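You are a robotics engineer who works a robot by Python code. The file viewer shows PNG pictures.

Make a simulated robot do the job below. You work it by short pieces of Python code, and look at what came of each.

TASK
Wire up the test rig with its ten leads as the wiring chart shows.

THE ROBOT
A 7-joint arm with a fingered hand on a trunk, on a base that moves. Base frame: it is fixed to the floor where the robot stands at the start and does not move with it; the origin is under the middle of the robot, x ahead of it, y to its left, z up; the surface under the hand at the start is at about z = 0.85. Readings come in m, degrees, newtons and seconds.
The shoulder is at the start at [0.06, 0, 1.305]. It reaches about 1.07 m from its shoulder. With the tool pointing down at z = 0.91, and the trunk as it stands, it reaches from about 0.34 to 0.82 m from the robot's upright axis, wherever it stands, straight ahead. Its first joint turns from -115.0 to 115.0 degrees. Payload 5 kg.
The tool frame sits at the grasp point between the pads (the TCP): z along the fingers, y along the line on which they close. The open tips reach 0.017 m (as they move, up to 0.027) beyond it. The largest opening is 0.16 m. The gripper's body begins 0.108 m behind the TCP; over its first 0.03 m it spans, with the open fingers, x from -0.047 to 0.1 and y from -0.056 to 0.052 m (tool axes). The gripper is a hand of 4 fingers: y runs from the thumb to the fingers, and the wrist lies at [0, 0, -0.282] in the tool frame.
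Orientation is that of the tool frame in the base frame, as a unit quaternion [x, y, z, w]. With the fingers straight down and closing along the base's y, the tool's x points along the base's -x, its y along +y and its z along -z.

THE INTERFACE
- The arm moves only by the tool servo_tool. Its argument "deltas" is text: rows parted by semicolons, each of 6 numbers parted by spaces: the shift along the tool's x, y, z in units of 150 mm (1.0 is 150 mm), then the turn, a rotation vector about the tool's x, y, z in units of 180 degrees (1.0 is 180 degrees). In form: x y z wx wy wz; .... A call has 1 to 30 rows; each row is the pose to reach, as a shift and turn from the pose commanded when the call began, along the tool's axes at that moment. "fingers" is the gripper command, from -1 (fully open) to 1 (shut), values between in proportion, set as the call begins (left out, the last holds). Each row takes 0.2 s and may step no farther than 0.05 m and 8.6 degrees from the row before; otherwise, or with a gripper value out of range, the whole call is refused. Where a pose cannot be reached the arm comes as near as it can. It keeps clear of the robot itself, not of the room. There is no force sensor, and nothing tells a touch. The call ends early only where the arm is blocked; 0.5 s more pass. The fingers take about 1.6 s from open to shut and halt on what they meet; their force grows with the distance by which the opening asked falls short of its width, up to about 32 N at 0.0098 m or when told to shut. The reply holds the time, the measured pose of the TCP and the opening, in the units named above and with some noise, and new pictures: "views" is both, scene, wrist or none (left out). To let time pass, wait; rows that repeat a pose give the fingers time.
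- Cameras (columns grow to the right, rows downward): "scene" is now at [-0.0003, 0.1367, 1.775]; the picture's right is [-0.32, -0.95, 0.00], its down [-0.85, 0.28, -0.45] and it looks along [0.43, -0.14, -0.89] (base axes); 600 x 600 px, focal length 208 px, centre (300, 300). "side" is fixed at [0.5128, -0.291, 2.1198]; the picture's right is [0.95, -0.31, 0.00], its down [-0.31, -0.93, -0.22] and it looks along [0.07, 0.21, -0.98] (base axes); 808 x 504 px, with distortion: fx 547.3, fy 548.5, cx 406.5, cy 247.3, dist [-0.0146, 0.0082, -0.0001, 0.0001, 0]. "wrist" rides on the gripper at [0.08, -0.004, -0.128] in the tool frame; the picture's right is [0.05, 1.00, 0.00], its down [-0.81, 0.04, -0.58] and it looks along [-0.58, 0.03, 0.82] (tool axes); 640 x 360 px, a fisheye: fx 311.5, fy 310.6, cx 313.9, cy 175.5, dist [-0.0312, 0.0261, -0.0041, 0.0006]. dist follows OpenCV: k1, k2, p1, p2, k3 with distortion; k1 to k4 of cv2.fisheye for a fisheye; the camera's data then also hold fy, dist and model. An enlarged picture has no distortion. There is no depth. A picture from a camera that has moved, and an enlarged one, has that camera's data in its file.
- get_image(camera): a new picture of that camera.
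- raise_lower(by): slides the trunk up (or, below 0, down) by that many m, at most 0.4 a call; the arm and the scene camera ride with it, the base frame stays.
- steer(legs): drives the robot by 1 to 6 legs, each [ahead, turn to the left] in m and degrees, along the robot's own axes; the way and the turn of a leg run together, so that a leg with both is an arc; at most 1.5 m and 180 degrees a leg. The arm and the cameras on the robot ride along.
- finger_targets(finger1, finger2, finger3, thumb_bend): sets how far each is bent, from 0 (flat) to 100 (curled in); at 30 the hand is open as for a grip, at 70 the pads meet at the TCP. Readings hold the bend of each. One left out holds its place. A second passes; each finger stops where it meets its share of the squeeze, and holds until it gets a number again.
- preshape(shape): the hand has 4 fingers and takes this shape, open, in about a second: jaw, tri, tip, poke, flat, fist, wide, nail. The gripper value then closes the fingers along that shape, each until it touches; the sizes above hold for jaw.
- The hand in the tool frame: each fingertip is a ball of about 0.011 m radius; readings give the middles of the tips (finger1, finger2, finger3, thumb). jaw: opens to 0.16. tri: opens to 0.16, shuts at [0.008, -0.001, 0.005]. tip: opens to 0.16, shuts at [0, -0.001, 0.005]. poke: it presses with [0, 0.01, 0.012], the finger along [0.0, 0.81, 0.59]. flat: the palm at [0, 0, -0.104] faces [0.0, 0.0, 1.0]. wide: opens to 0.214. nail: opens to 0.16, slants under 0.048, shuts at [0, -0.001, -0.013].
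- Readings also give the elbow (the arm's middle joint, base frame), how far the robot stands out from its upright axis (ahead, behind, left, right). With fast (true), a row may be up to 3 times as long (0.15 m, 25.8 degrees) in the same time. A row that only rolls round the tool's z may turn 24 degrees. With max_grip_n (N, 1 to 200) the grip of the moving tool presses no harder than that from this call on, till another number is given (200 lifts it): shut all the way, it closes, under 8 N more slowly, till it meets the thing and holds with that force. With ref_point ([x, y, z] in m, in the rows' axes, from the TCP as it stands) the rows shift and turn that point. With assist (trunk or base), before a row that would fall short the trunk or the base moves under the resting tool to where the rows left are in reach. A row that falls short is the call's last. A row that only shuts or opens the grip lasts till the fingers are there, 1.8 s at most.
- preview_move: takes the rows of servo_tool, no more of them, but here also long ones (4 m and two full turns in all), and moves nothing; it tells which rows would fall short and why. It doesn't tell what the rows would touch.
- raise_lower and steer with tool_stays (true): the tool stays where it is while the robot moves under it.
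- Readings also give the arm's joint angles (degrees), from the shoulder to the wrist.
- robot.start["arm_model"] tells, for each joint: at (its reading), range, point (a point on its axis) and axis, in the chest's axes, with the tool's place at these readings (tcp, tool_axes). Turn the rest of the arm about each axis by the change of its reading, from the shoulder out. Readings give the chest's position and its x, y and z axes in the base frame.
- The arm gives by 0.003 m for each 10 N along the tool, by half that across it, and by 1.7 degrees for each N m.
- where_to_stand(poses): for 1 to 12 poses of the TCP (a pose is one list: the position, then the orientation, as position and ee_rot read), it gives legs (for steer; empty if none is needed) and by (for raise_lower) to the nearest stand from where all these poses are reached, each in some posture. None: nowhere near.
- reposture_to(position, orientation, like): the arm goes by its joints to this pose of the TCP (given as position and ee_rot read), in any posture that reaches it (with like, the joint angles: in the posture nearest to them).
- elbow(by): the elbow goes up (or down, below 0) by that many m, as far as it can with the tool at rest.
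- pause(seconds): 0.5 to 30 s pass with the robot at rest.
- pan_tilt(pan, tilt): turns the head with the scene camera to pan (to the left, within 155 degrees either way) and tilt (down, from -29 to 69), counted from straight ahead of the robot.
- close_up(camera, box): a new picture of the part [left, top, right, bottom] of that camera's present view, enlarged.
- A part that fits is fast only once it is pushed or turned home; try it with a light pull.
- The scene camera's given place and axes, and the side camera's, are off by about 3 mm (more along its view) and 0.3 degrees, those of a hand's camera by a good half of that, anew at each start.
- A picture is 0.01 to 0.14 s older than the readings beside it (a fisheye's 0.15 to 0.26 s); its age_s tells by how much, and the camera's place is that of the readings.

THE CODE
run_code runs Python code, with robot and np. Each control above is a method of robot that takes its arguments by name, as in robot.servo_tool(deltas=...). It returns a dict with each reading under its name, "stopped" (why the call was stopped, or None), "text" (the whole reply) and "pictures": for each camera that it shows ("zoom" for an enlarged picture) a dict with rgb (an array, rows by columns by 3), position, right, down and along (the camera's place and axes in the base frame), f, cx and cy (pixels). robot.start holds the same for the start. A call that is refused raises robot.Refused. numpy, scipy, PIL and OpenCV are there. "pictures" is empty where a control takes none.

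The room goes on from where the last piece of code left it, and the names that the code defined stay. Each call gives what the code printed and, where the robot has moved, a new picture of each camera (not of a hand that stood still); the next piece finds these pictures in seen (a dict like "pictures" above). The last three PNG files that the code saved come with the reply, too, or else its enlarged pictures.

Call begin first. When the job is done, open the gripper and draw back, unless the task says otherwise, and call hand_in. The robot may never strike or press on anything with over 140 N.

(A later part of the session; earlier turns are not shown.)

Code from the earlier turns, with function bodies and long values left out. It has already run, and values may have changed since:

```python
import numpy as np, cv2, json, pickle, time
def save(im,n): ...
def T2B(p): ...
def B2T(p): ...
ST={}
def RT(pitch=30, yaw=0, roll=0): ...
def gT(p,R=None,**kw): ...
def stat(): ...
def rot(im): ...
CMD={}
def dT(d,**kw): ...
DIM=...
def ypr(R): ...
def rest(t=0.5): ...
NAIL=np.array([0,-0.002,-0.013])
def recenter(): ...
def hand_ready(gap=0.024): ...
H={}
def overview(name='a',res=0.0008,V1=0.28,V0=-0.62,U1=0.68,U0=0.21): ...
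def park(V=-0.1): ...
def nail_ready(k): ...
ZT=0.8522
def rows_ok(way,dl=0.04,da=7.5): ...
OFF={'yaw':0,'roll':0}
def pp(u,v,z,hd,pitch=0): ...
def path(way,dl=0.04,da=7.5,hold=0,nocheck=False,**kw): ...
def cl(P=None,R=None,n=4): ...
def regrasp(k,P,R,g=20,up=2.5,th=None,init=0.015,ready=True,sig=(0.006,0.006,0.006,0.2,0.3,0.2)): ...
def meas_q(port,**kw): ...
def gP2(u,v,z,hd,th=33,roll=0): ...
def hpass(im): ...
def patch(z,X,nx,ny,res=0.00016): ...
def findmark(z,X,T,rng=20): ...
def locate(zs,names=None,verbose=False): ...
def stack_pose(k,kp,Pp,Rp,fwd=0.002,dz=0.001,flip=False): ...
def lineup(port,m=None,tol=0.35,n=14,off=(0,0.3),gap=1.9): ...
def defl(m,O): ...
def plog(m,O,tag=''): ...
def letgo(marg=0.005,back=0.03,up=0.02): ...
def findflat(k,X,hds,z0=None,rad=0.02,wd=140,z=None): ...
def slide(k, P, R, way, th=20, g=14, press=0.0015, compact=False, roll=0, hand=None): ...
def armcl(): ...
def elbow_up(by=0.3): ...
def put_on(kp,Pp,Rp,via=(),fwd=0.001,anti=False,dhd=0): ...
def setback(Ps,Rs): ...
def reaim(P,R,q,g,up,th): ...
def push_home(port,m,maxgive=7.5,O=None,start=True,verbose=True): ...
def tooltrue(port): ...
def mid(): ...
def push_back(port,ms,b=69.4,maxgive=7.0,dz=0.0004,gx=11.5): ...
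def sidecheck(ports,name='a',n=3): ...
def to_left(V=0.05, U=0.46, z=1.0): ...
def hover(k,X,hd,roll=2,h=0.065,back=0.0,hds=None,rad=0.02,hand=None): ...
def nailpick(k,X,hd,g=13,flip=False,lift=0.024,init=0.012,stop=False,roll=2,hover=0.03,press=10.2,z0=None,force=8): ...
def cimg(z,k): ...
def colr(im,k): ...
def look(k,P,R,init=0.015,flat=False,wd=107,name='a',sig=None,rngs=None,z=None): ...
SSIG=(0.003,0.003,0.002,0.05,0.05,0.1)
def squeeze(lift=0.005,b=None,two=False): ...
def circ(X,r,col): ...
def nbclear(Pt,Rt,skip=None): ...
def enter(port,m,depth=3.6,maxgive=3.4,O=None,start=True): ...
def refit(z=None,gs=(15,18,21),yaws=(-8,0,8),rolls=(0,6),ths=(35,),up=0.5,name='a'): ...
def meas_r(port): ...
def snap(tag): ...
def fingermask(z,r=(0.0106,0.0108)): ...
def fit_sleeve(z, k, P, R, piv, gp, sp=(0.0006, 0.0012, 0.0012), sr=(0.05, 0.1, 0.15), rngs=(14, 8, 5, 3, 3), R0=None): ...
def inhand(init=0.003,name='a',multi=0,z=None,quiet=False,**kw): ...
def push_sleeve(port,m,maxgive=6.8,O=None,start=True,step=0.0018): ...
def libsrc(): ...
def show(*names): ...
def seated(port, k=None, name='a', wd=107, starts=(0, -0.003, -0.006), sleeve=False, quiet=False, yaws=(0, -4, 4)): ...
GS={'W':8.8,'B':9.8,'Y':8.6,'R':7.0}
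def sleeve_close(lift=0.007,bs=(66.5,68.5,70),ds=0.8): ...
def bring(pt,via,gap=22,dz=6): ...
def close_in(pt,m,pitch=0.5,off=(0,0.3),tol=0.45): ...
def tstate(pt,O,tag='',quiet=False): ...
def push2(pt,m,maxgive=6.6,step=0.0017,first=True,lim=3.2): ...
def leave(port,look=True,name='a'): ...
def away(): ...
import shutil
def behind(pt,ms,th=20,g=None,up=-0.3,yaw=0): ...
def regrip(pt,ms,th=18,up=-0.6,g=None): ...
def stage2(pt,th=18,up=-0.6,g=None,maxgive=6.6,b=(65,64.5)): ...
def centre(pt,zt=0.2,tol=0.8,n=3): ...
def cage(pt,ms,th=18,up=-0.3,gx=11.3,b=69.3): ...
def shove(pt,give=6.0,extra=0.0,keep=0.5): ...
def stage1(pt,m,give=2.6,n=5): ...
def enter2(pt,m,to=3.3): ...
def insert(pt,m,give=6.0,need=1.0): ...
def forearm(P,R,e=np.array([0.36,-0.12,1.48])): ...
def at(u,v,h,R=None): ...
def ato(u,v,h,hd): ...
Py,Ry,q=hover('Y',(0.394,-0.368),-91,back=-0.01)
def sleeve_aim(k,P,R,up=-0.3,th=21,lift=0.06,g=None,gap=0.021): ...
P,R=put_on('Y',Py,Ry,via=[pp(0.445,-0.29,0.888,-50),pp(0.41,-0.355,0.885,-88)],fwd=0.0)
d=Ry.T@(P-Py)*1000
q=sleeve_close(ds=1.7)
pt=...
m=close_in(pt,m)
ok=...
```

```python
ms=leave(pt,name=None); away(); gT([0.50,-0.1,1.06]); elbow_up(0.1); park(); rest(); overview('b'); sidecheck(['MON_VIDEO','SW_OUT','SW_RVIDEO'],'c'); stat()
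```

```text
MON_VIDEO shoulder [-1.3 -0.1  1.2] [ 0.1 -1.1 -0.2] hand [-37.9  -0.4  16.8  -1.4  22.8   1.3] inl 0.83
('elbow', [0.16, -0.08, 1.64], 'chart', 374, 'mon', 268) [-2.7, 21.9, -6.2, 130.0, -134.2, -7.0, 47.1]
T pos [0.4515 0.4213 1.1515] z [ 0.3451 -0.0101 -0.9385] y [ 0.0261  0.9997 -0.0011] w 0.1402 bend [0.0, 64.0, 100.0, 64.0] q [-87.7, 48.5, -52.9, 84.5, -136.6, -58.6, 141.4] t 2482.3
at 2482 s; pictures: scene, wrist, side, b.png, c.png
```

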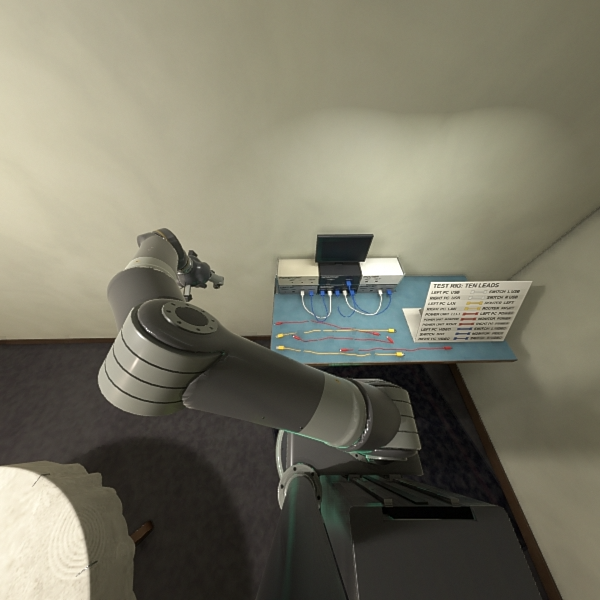

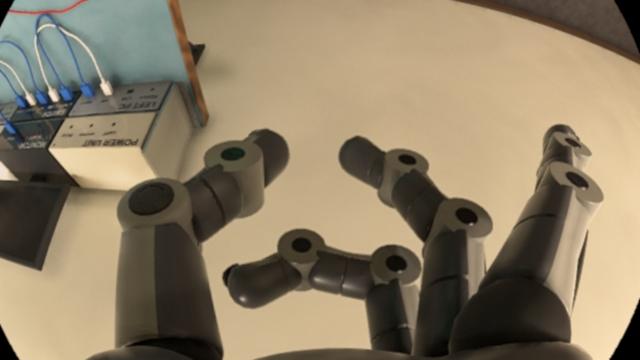

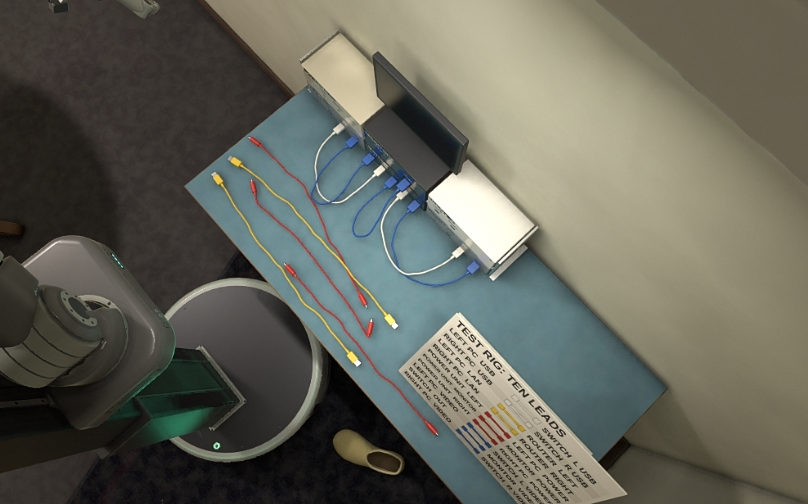

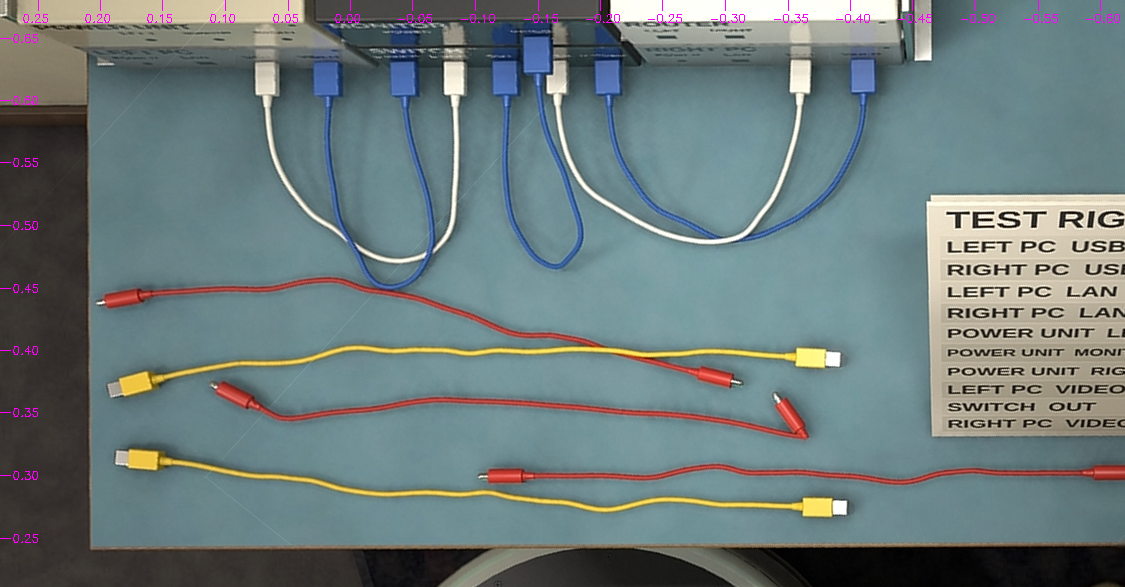

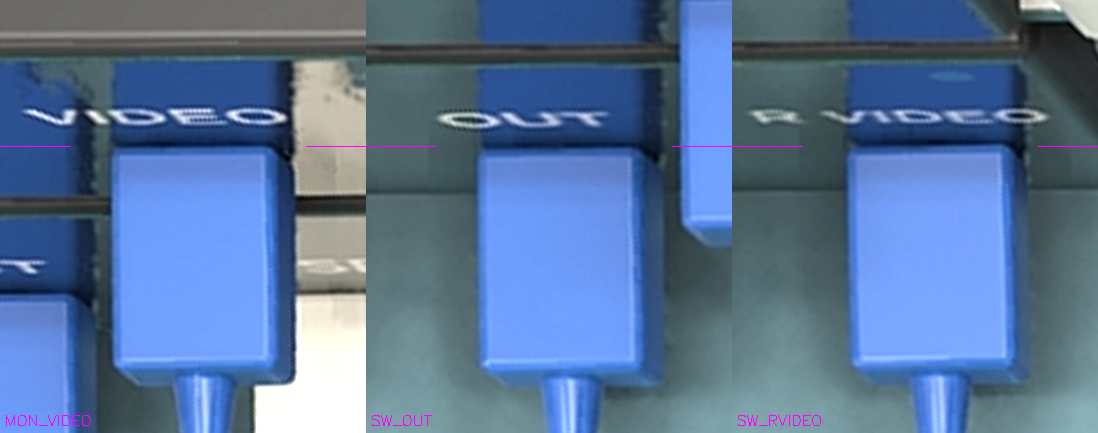

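```python
gT([0.44,0.15,1.08],RT(20,0)); elbow_up(0.2); nail_ready('Y'); to_left(0.12,0.40,1.0)
Py,Ry,q=hover('Y',(0.313,0.167),85,back=-0.01); im1=q['im']
R=RT(0,104,2); path([(T2B([0.376,0.168,ZT+0.075])-R@NAIL,R)]); rest(); recenter()
ok=nailpick('Y',(0.373,0.180),104,g=12,press=14); print(ok); shutil.copy('a.png','b.png')
if ok: P,R=put_on('Y',Py,Ry,via=[pp(0.335,0.165,0.888,92)],fwd=0.0)
```

```text
('elbow', [0.08, 0.11, 1.62], 'chart', 619, 'mon', 347) [-71.7, 26.9, -43.9, 125.6, -150.0, -21.1, 105.8]
would fall short: row 1, 2, 3, 4, 5, 6, 7, 8 (row 1: joint 4 at its end (1 is at the shoulder); short by 0.003 m and 6.0 degrees; another posture of the arm reaches the last pose; with assist the robot looks for a place from which the rows are in reach)
Traceback (most recent call last):
  File "code248", line 1, in <module>
    gT([0.44,0.15,1.08],RT(20,0)); elbow_up(0.2); nail_ready('Y'); to_left(0.12,0.40,1.0)
                                                                   ~~~~~~~^^^^^^^^^^^^^^^
RuntimeError: no way
at 2495 s; pictures: scene, wrist, side
```

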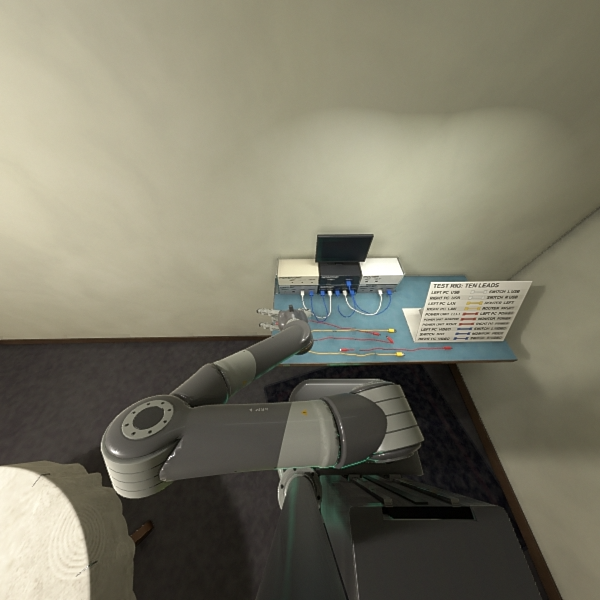

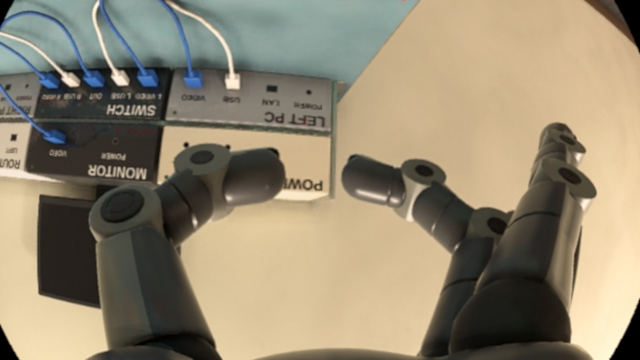

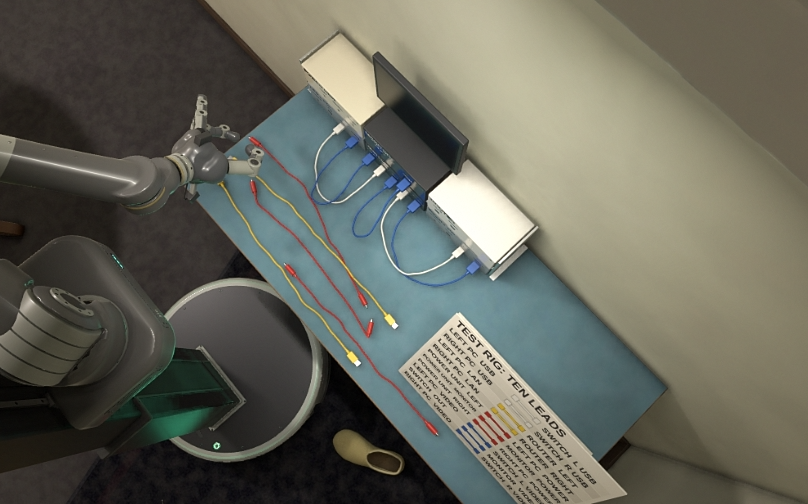

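```python
import inspect
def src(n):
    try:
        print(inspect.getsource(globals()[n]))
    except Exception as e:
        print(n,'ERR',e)
import glob,os
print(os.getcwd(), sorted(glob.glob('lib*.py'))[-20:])
show('to_left','hover','nail_ready','nailpick','put_on')
```

```text
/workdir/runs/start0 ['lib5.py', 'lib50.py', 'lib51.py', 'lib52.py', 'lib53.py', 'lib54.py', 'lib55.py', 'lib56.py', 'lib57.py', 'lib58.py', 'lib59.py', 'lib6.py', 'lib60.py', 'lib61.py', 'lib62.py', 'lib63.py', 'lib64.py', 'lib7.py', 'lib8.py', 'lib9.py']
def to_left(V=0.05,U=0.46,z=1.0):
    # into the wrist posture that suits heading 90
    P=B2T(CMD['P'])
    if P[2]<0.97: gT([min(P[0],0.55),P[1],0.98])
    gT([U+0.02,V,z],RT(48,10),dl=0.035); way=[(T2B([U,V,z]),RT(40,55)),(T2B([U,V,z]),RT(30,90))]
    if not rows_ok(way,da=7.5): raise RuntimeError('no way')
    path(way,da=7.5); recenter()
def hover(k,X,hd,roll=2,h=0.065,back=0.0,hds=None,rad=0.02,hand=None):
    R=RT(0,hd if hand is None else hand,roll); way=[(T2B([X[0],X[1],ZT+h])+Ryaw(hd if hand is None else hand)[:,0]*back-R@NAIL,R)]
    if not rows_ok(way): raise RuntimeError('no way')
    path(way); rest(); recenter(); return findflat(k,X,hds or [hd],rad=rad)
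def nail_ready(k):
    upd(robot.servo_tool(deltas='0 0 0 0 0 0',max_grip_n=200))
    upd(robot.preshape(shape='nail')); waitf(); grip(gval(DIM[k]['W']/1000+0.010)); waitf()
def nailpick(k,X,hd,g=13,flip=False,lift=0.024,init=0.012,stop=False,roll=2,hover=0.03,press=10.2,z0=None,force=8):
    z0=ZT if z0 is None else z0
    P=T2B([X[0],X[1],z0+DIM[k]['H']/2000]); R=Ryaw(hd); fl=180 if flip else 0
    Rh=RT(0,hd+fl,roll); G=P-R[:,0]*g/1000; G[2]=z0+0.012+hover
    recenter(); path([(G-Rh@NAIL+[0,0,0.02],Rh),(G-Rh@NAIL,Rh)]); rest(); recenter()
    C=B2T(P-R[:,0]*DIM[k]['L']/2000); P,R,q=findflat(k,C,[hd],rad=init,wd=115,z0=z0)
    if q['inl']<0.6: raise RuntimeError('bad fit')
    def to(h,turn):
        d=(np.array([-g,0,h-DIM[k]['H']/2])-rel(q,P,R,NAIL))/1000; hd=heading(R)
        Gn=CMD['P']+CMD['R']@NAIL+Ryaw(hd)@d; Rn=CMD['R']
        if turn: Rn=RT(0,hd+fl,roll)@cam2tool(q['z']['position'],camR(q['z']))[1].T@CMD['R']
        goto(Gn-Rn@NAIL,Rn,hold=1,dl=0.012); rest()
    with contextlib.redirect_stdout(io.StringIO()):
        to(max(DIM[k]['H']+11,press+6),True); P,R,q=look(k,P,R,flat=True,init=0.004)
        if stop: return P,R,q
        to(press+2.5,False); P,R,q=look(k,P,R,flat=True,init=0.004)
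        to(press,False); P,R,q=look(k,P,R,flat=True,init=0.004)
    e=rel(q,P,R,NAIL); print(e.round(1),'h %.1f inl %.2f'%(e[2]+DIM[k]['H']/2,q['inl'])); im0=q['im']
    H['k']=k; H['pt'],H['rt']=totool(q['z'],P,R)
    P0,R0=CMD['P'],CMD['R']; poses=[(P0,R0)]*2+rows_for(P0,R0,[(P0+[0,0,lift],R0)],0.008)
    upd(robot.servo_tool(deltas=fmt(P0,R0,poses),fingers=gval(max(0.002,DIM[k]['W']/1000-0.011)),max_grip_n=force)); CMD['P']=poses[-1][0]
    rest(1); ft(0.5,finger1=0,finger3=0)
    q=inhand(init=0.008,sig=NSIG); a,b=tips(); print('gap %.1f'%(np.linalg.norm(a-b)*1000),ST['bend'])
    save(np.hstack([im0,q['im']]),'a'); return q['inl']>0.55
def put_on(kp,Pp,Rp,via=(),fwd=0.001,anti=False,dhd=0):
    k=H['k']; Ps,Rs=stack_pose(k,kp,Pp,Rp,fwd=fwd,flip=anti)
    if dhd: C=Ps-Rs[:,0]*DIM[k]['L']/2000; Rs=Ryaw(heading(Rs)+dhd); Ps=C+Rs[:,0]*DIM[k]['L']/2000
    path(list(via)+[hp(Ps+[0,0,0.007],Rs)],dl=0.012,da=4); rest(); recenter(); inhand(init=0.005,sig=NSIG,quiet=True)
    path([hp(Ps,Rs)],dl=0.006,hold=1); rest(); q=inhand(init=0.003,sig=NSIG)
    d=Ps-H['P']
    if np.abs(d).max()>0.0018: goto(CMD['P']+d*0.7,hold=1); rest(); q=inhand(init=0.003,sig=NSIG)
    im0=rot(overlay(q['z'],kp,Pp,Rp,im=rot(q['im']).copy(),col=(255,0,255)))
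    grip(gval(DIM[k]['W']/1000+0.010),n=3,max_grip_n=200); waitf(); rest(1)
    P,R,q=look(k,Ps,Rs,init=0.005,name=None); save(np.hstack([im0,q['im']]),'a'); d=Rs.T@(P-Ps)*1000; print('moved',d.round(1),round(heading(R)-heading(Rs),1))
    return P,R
at 2495 s; pictures: none, as the robot has not moved
```

```python
print(B2T(CMD['P']).round(3), ST.get('joints'))
gT([.46,.10,1.02],RT(48,10)); 
to_left(0.08,0.45,1.0)
print(armcl())
Py,Ry,q=hover('Y',(.313,.167),85,back=-.01)
print(B2T(Py).round(4),ypr(Ry).round(1),q['inl'])
overview('b')
```

```text
[0.42 0.12 1.  ] None
('elbow', [0.21, 0.24, 1.34], 'chart', 373, 'mon', 185)
found Y [0.3169 0.1767 0.8586] [84.6  3.3 -0.4] inl 0.99
[0.3169 0.1767 0.8586] [84.6  3.3 -0.4] 0.9929078014184397
at 2501 s; pictures: scene, wrist, side, a.png, b.png
```

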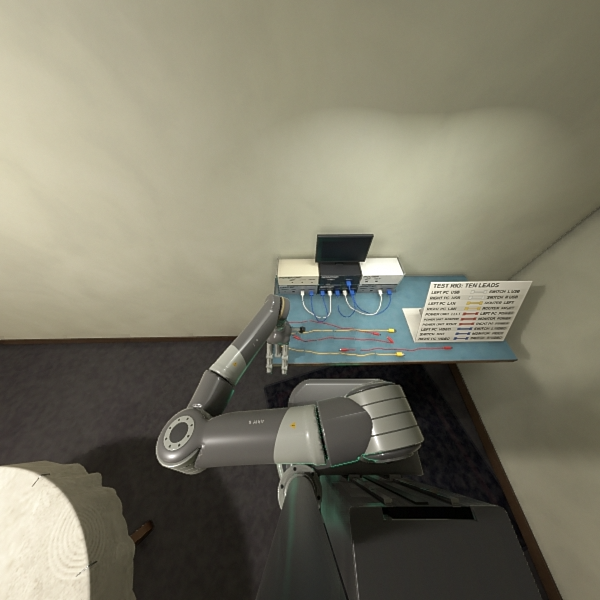

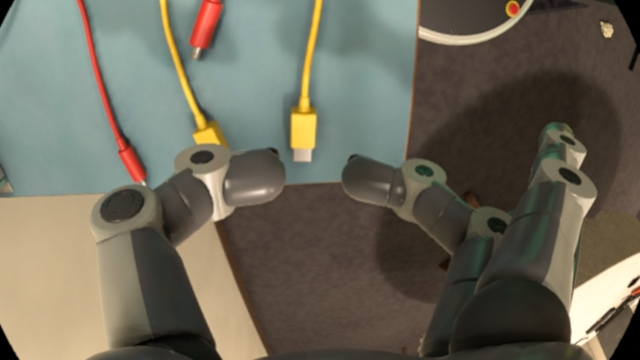

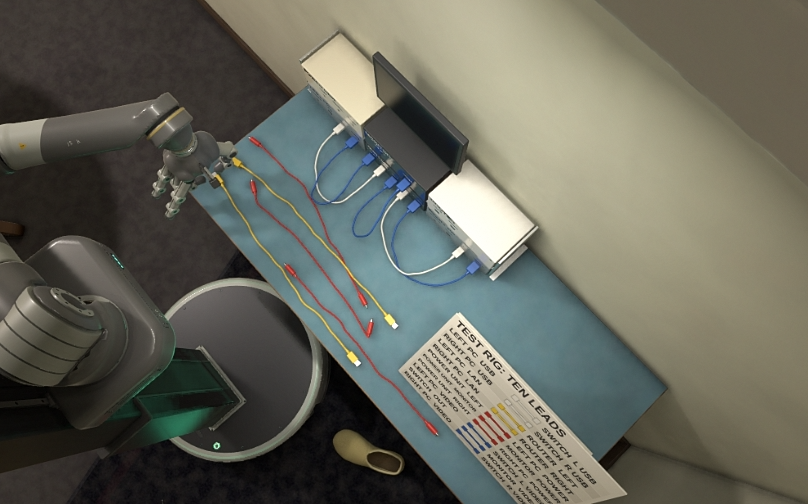

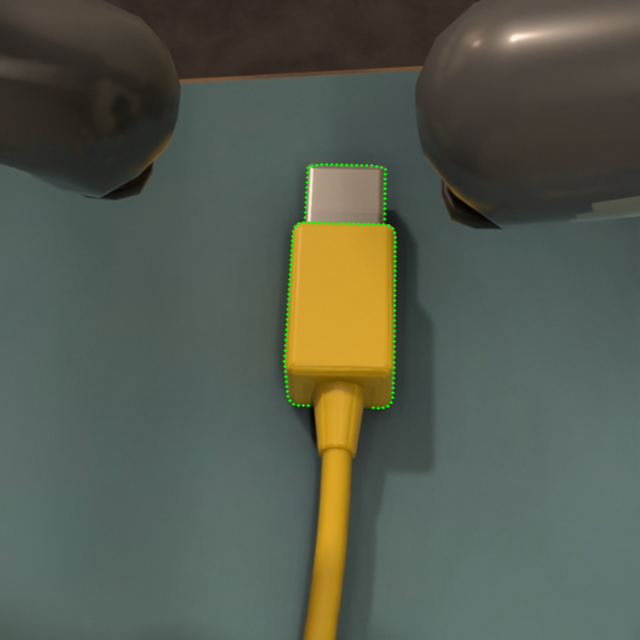

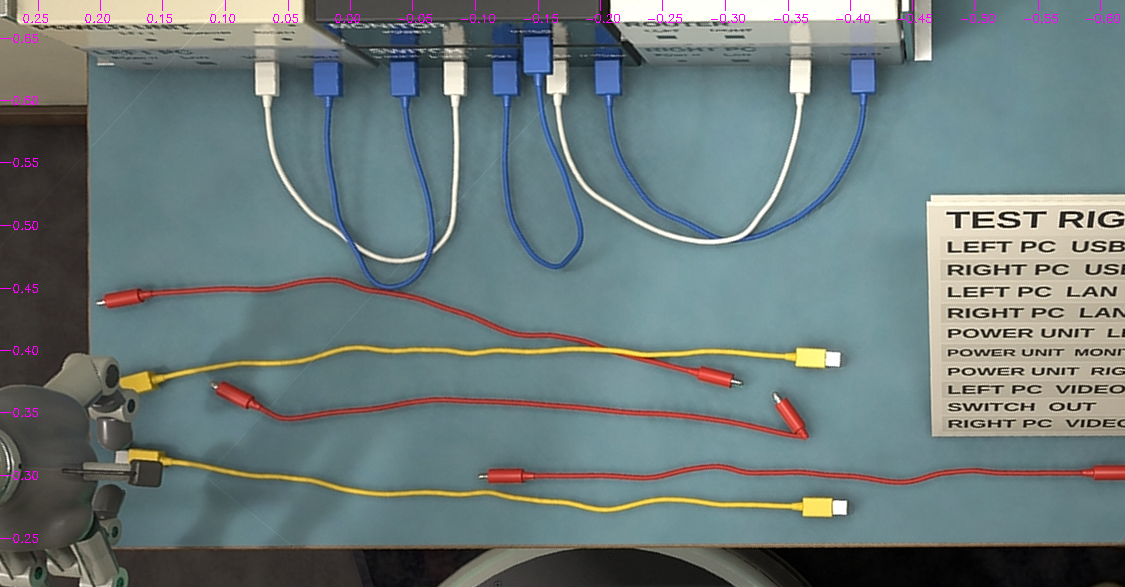

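```python
R=RT(0,104,2); way=[(T2B([.376,.168,ZT+.075])-R@NAIL,R)]
print(rows_ok(way)); path(way); rest()
ok=nailpick('Y',(.373,.180),104,g=12,press=14); print(ok)
```

```text
True
found Y [0.3727 0.1801 0.8588] [104.2   2.4  -0.3] inl 0.94
[-12.2   0.5   7.4] h 13.8 inl 0.97
   in hand [-12.4   1.  -11.2] [1.  0.7 1.3] inl 0.79 sc 160 T [0.374  0.1814 0.8846] [103.5   0.7   0.5]
gap 33.8 [14.0, 73.0, 14.0, 58.0]
True
at 2512 s; pictures: scene, wrist, side, a.png
```

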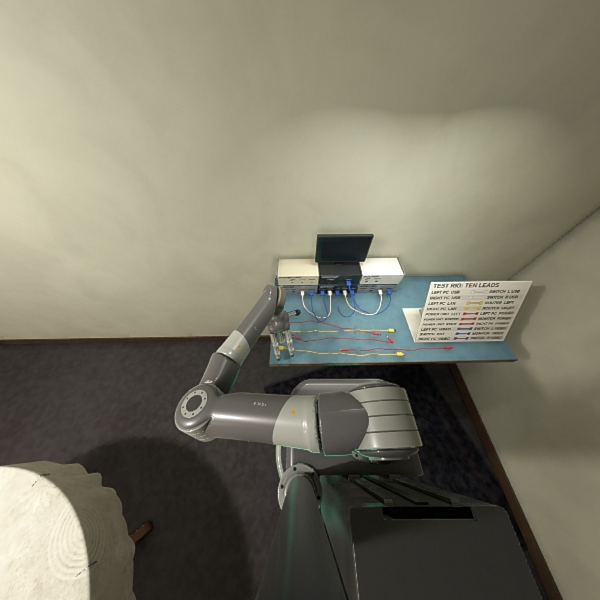

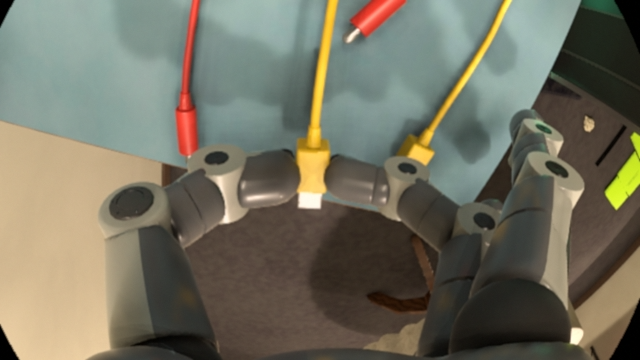

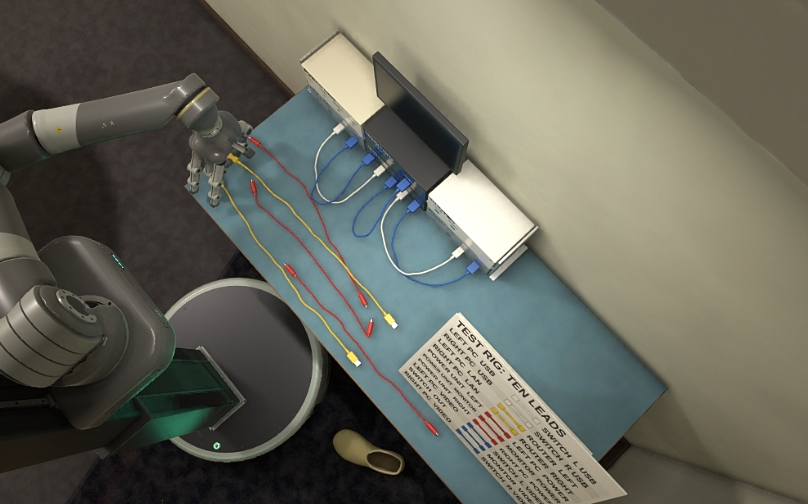

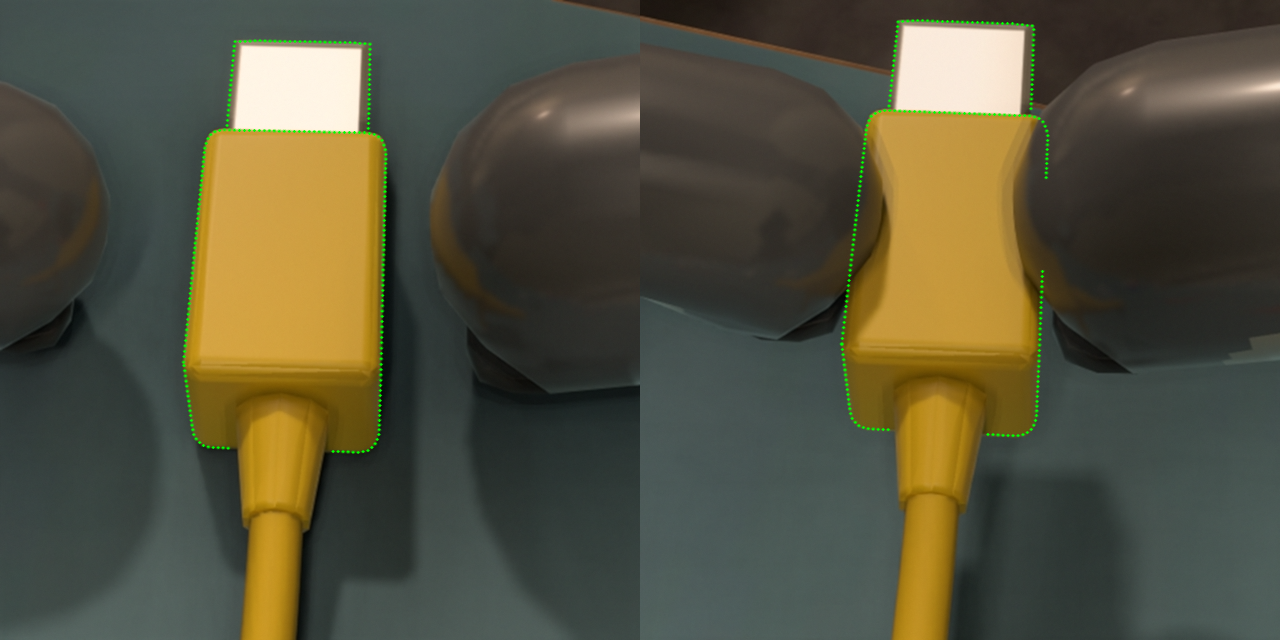

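```python
P,R=put_on('Y',Py,Ry,via=[pp(.372,.178,.905,100),pp(.325,.170,.90,90)],fwd=0)
print(B2T(P).round(4),ypr(R).round(1))
```

```text
in hand [-11.6   1.1 -11.7] [1.  3.6 1.1] inl 0.70 sc 138 T [0.3177 0.1751 0.8735] [84.2  2.4 -0.1]
plug Y T [0.3144 0.1771 0.8726] ypr [95.5  1.2 -0.5] inl 0.85 n 250
moved [0.1 2.5 0.1] 10.9
[0.3144 0.1771 0.8726] [95.5  1.2 -0.5]
at 2520 s; pictures: scene, wrist, side, a.png
```

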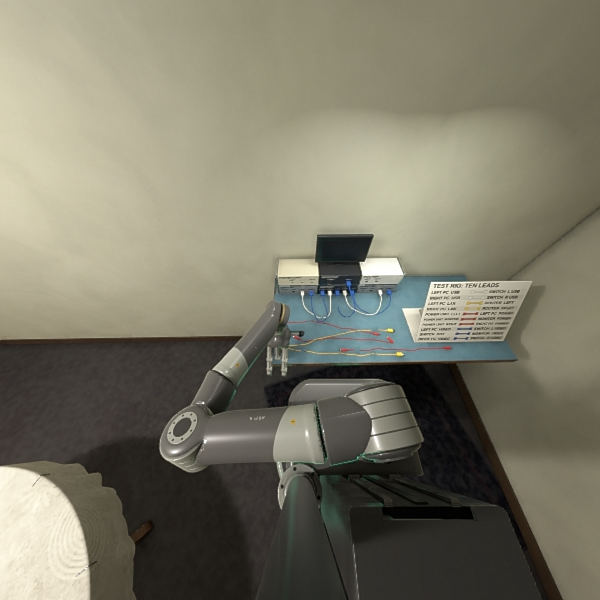

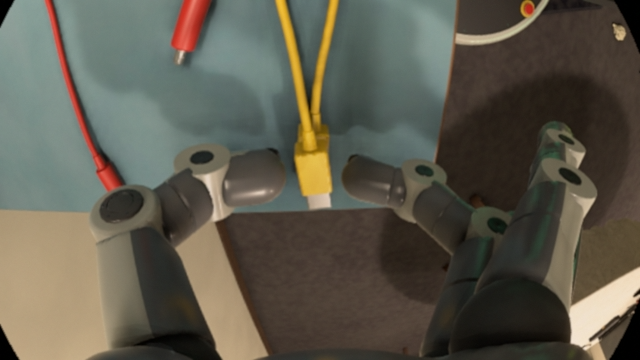

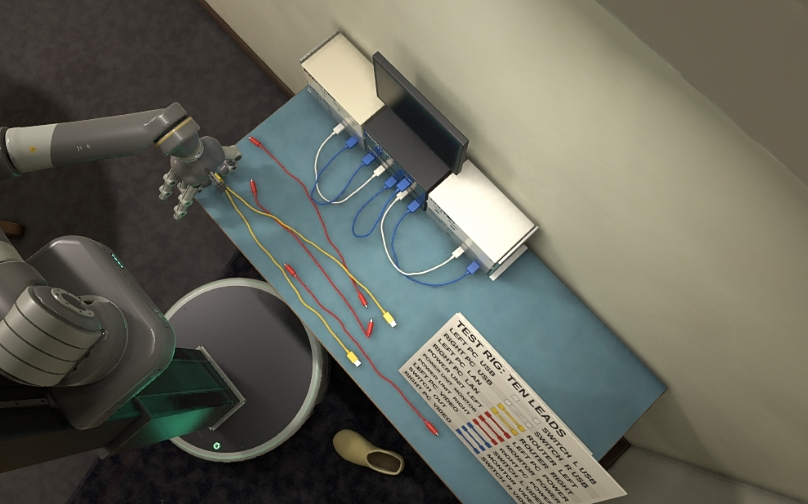

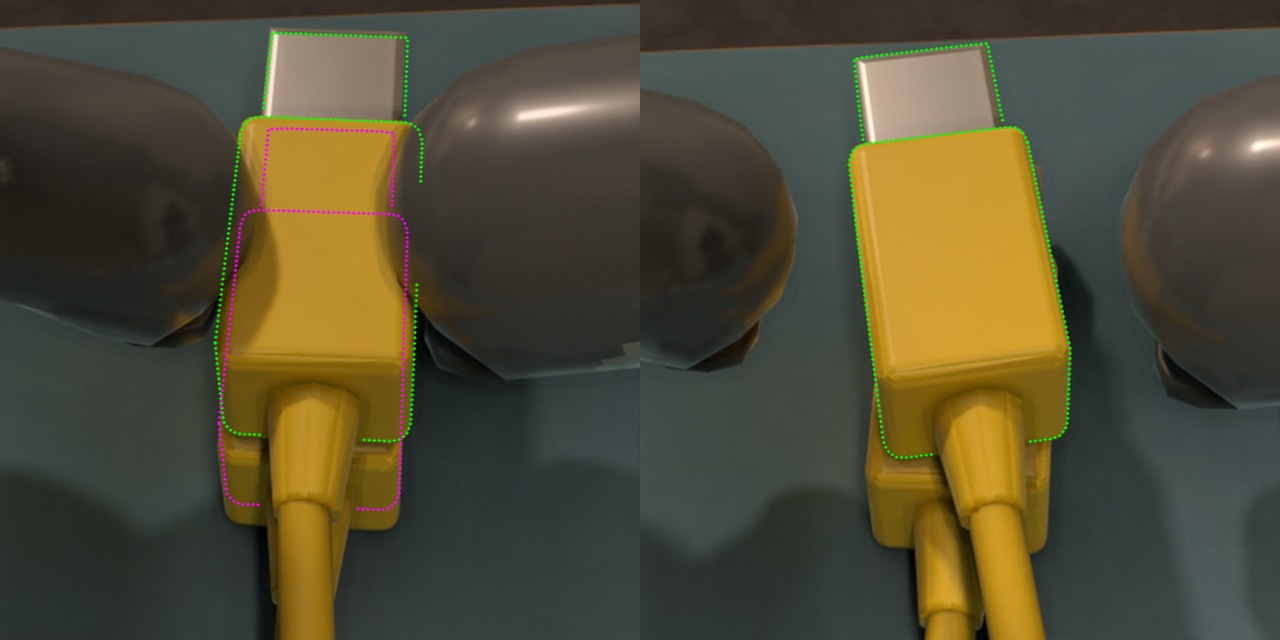

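```python
print(DIM)
sleeve_aim('Y',P,R)
```

```text
{'Y': {'L': 24, 'W': 14.95, 'H': 12.85, 'l': 13, 'w': 11.8, 'h': 8.0, 'r': 1.5, 'c': 1.8, 'cl': 1.8}, 'B': {'L': 26.9, 'W': 19.85, 'H': 10.85, 'l': 9, 'w': 14.1, 'h': 4.3, 'r': 1.5, 'c': 1.0, 'cl': 1.7}, 'W': {'L': 26, 'W': 16, 'H': 8.87, 'l': 8.7, 'w': 12.1, 'h': 4.5, 'r': 1.5, 'c': 0.9, 'cl': 1.6}, 'R': {'L': 27.9, 'W': 11.95, 'H': 11.95, 'l': 9, 'w': 5.2, 'h': 5.2}}
hand [0.0, 65.0, 100.0, 65.0] (array([0.0006, 0.0209, 0.0071]), array([ 0.0001, -0.0235,  0.0045]))
plug Y T [0.3139 0.1771 0.8719] ypr [95.4  0.2 -0.1] inl 0.90 n 235
plug Y T [0.3134 0.1781 0.872 ] ypr [95.5 -0.1  0. ] inl 0.90 n 224
plug Y T [0.3148 0.1774 0.8729] ypr [95.5 -0.   0.1] inl 0.89 n 216
(array([-33.0531,  -1.2027,  -0.8487]), array([ 0. , 20.7, -0.3])) [(3.5, 'f2', 'table'), (5.2, 'th', 'table'), (38.7, 'f1', 'table')]
plug Y T [0.3145 0.1772 0.8724] ypr [95.5 -0.2 -0.1] inl 0.90 n 219
(array([-32.5317,   0.2401,   0.0605]), array([ 0. , 20.5, -0.1])) [-0.466   1.0304  0.0018]
at 2534 s; pictures: scene, wrist, side, a.png
```

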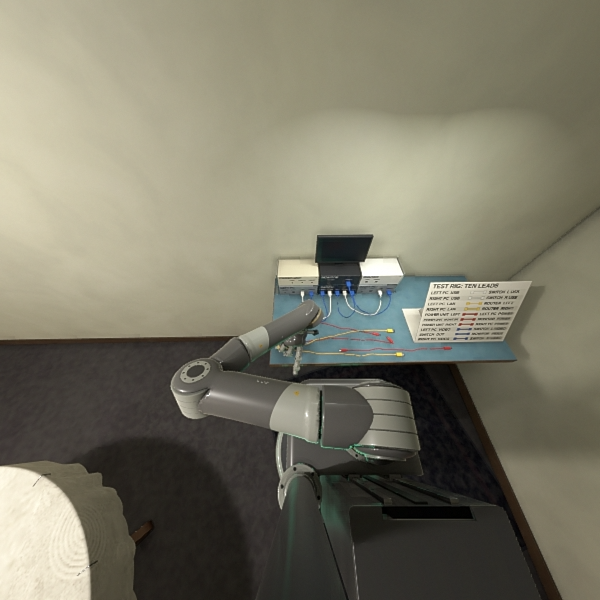

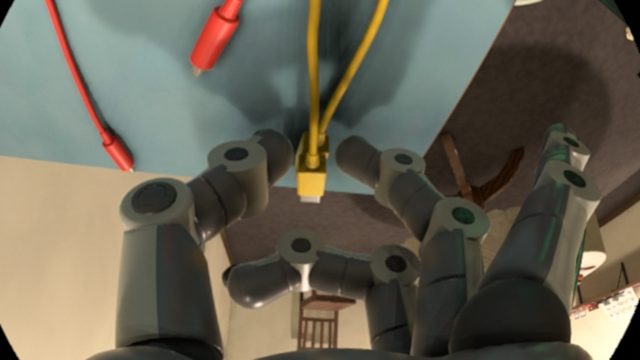

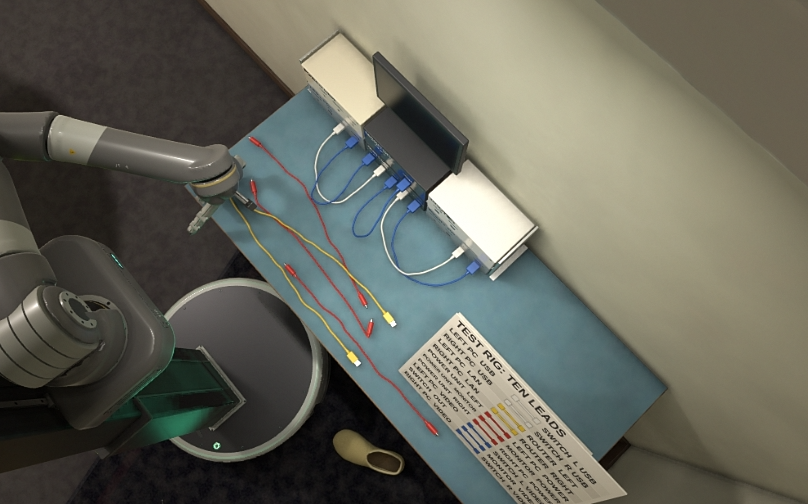

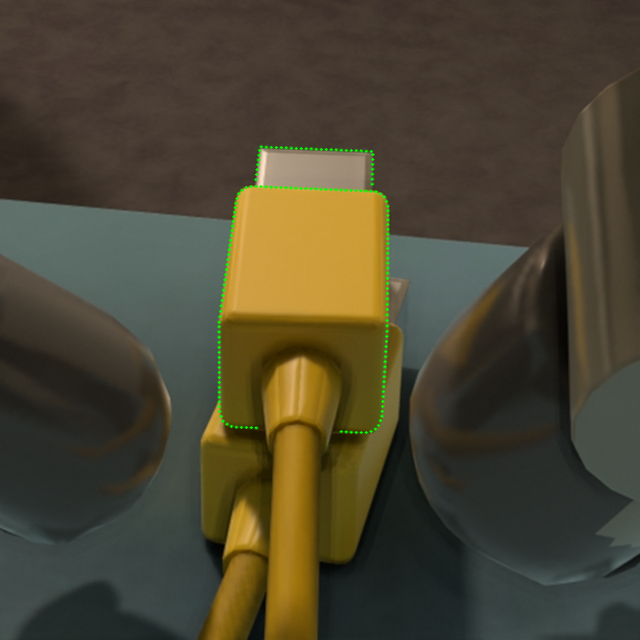

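```python
q=sleeve_close(ds=.8)
```

```text
d 26.3 24.3 [-0.4  8.3  5. ] [ -1.  -15.7   1.4]
   in hand [-33.2   1.5  -2.2] [-0.5 21.8  1.7] inl 0.99 sc 182 n 156 T [0.3149 0.1782 0.8812] [96.   1.1 -1.8]
at 2541 s; pictures: scene, wrist, side, a.png
```

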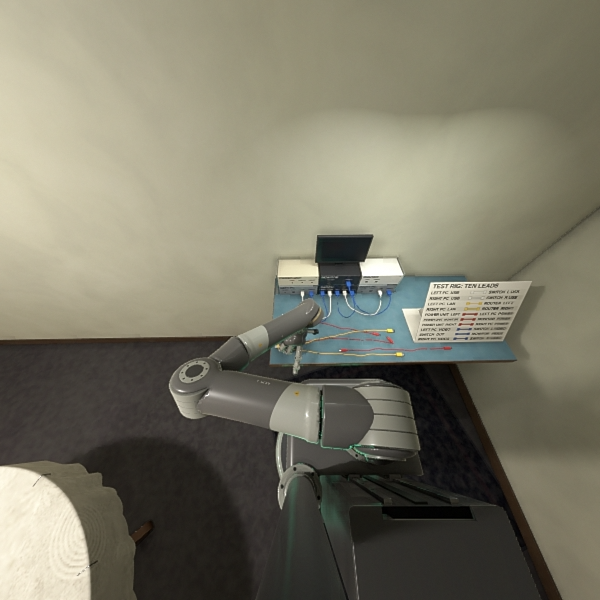

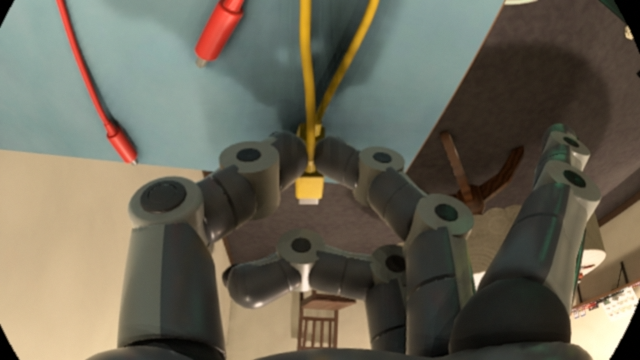

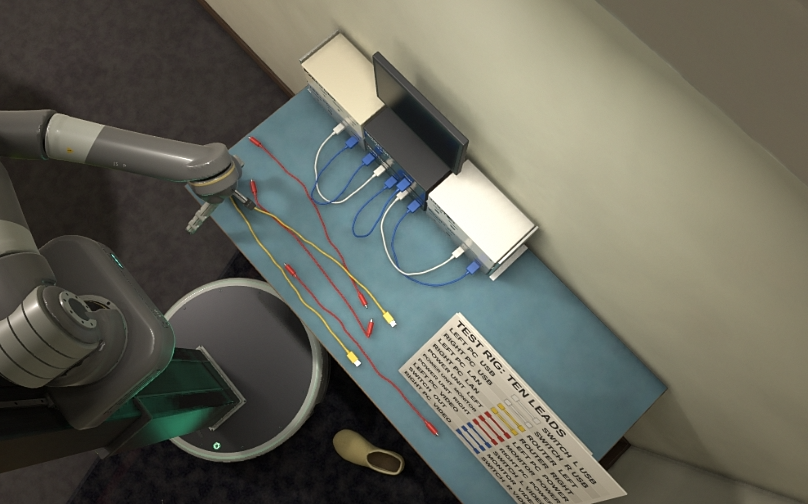

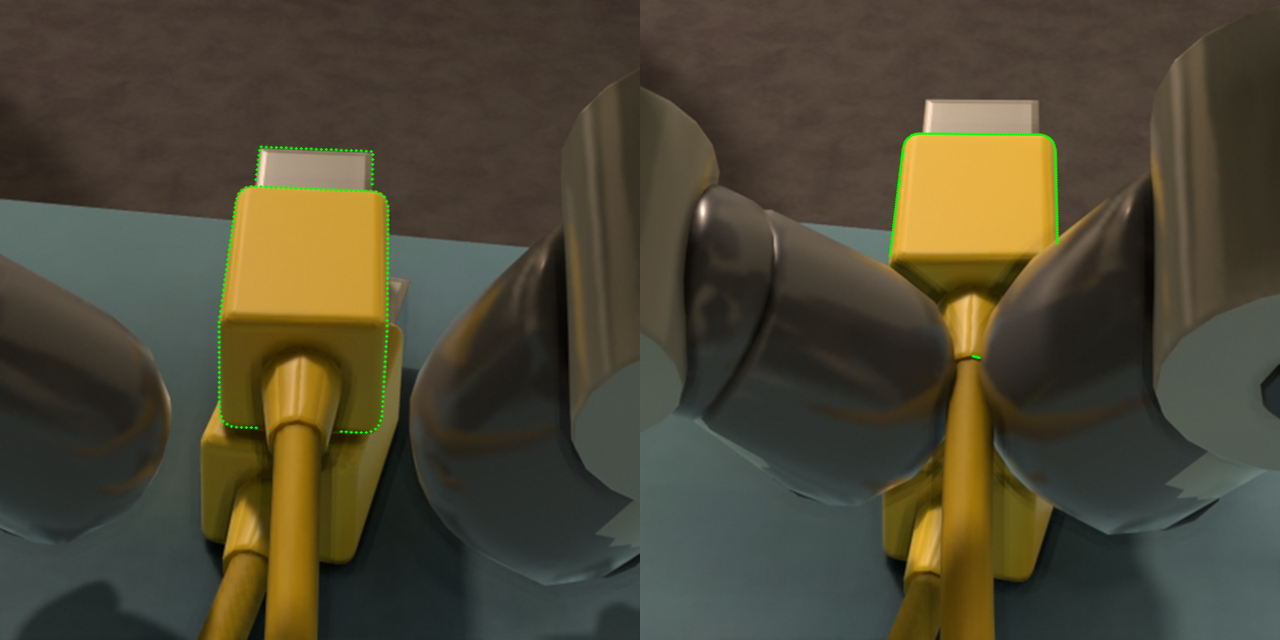

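```python
pt='LPC_LAN'
m=bring(pt,[pp(.318,.178,.915,95),pp(.40,.165,.93,65),pp(.48,.14,.93,30),pp(.55,.112,.91,5)])
```

```text
('elbow', [0.13, 0.29, 1.29], 'chart', 515, 'mon', 198)
LPC_LAN tip [-20.1   0.2   6.1] sh [-33.1   0.2   6.1] ypr [ 0.1 -0.1 -0.3] | hand [-33.3   1.5  -1.9] [-0.2 21.9  1.8] inl 0.99 n 21 e 2.4
at 2546 s; pictures: scene, wrist, side, a.png
```

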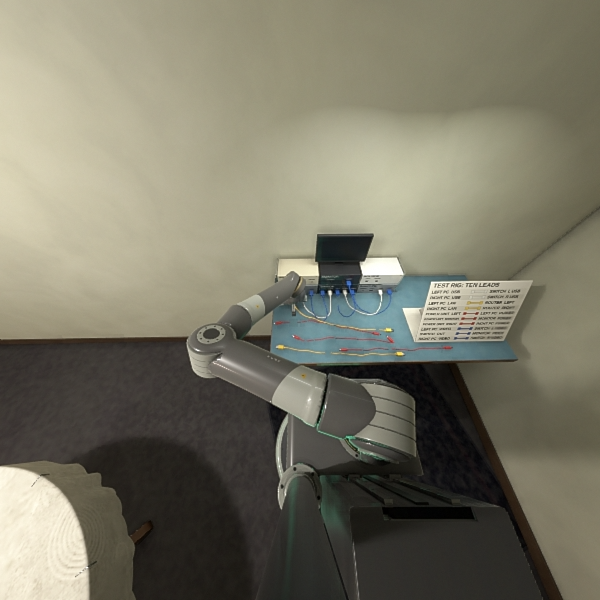

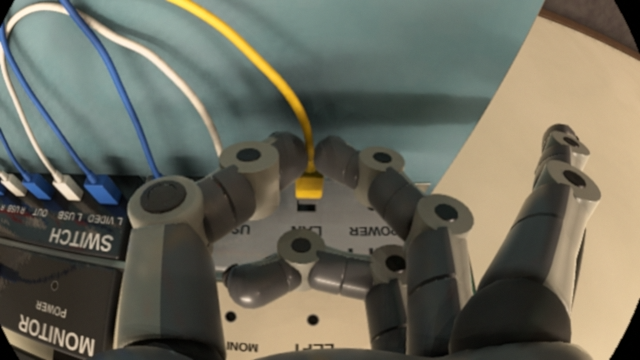

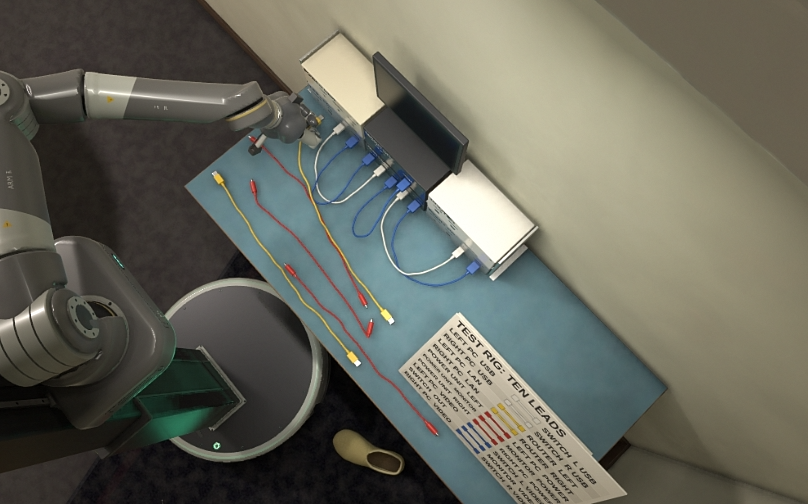

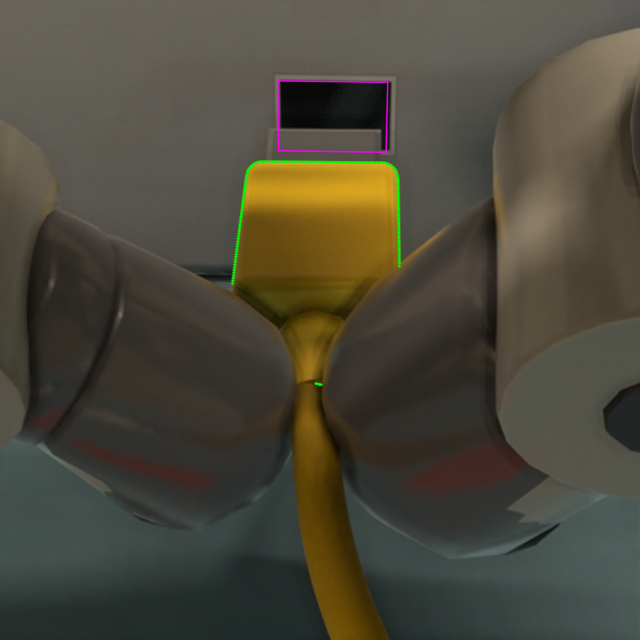

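```python
m=close_in(pt,m)
```

```text
LPC_LAN tip [-9.1  1.   0.4] sh [-22.1   1.1   0.4] ypr [-0.3 -0.2  0.1] | hand [-33.2   1.5  -1.9] [-0.2 21.9  1.8] inl 0.99 n 21 e 2.8
lineup 3 [[-4.4, -0.3, 0.0], [-2.7, -0.5, -0.2], [-2.6, 0.2, -0.4]] [ 0.2  0.7 -0.5]
[(np.float64(20.5), 'th', 'LPC_USB'), (np.float64(44.6), 'f2', 'LPC_USB'), (np.float64(47.3), 'f3', 'LPC_USB')]
at 2550 s; pictures: scene, wrist, side, a.png
```

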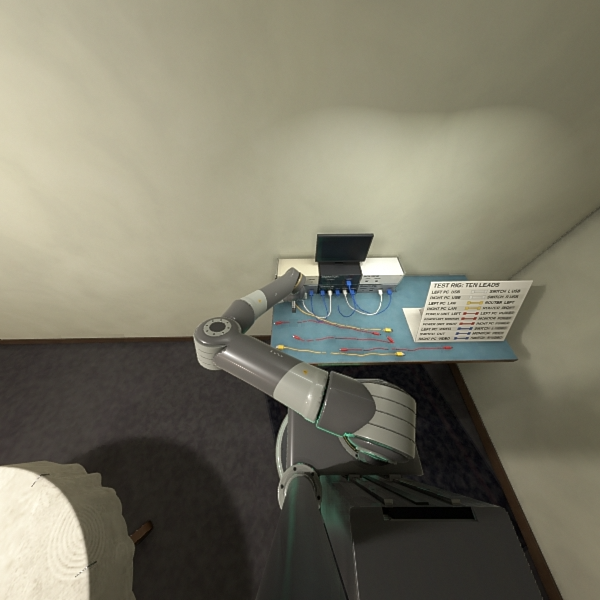

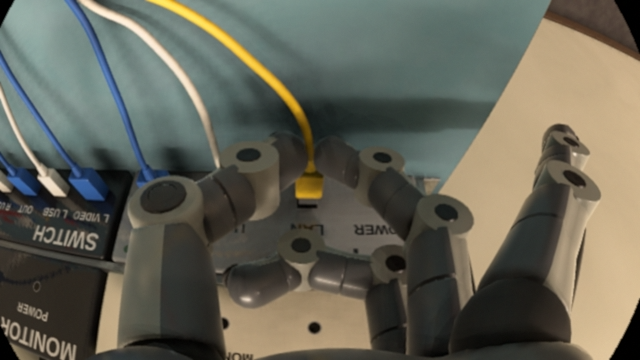

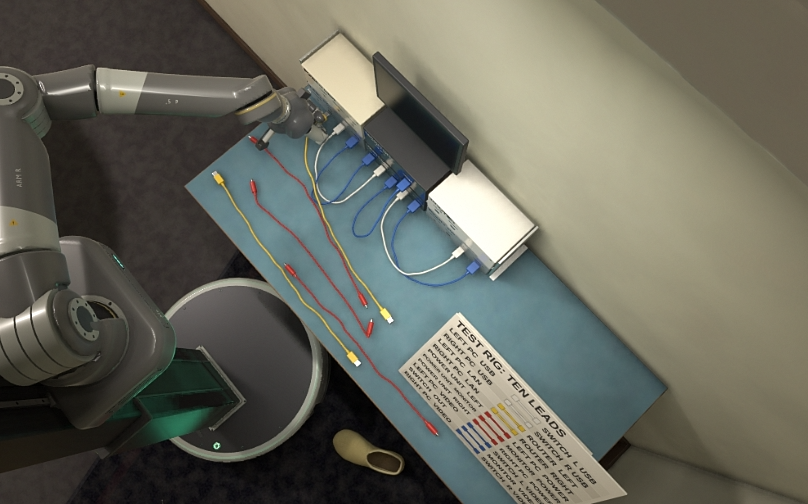

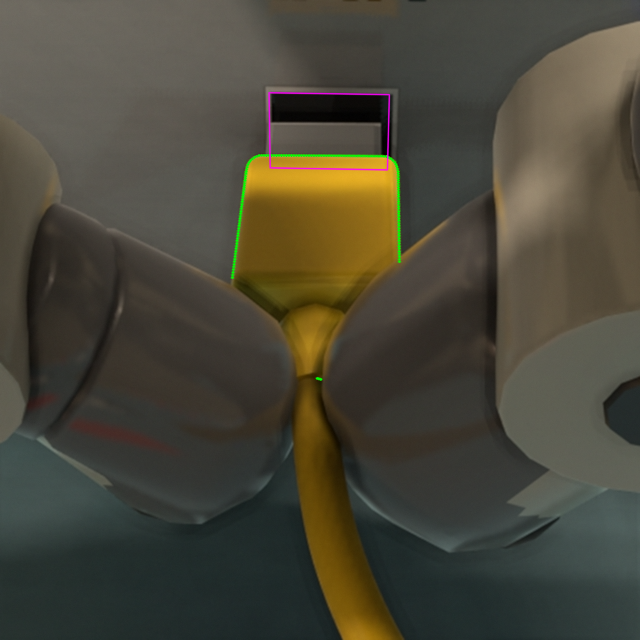

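```python
ok=insert(pt,m); print(ok)
```

```text
start pinch [-48.9   1.6  -1.4] mid [-48.9  -1.2   0.5] give [ 0.   0.1 -0.3] tips [8.3 5. ] [-15.7   1.4]
entered pinch [-43.7   1.9  -0.4] mid [-43.7  -0.8   1.5] give [-0.8  0.5  0.7] tips [8.3 5. ] [-15.7   1.4]
depth 2.5
before pinch [-43.7   1.9  -0.4] mid [-43.7  -0.8   1.5] give [-0.8  0.5  0.7] tips [8.3 5. ] [-15.7   1.4]
after 16.0 pinch [-34.5  -0.6  -0.7] mid [-33.9   2.3  -2. ] give [-1.1 -2.1  0.4] tips [13.9  7.4] [-10.1   5.4]
True
at 2553 s; pictures: scene, wrist, side, a.png
```

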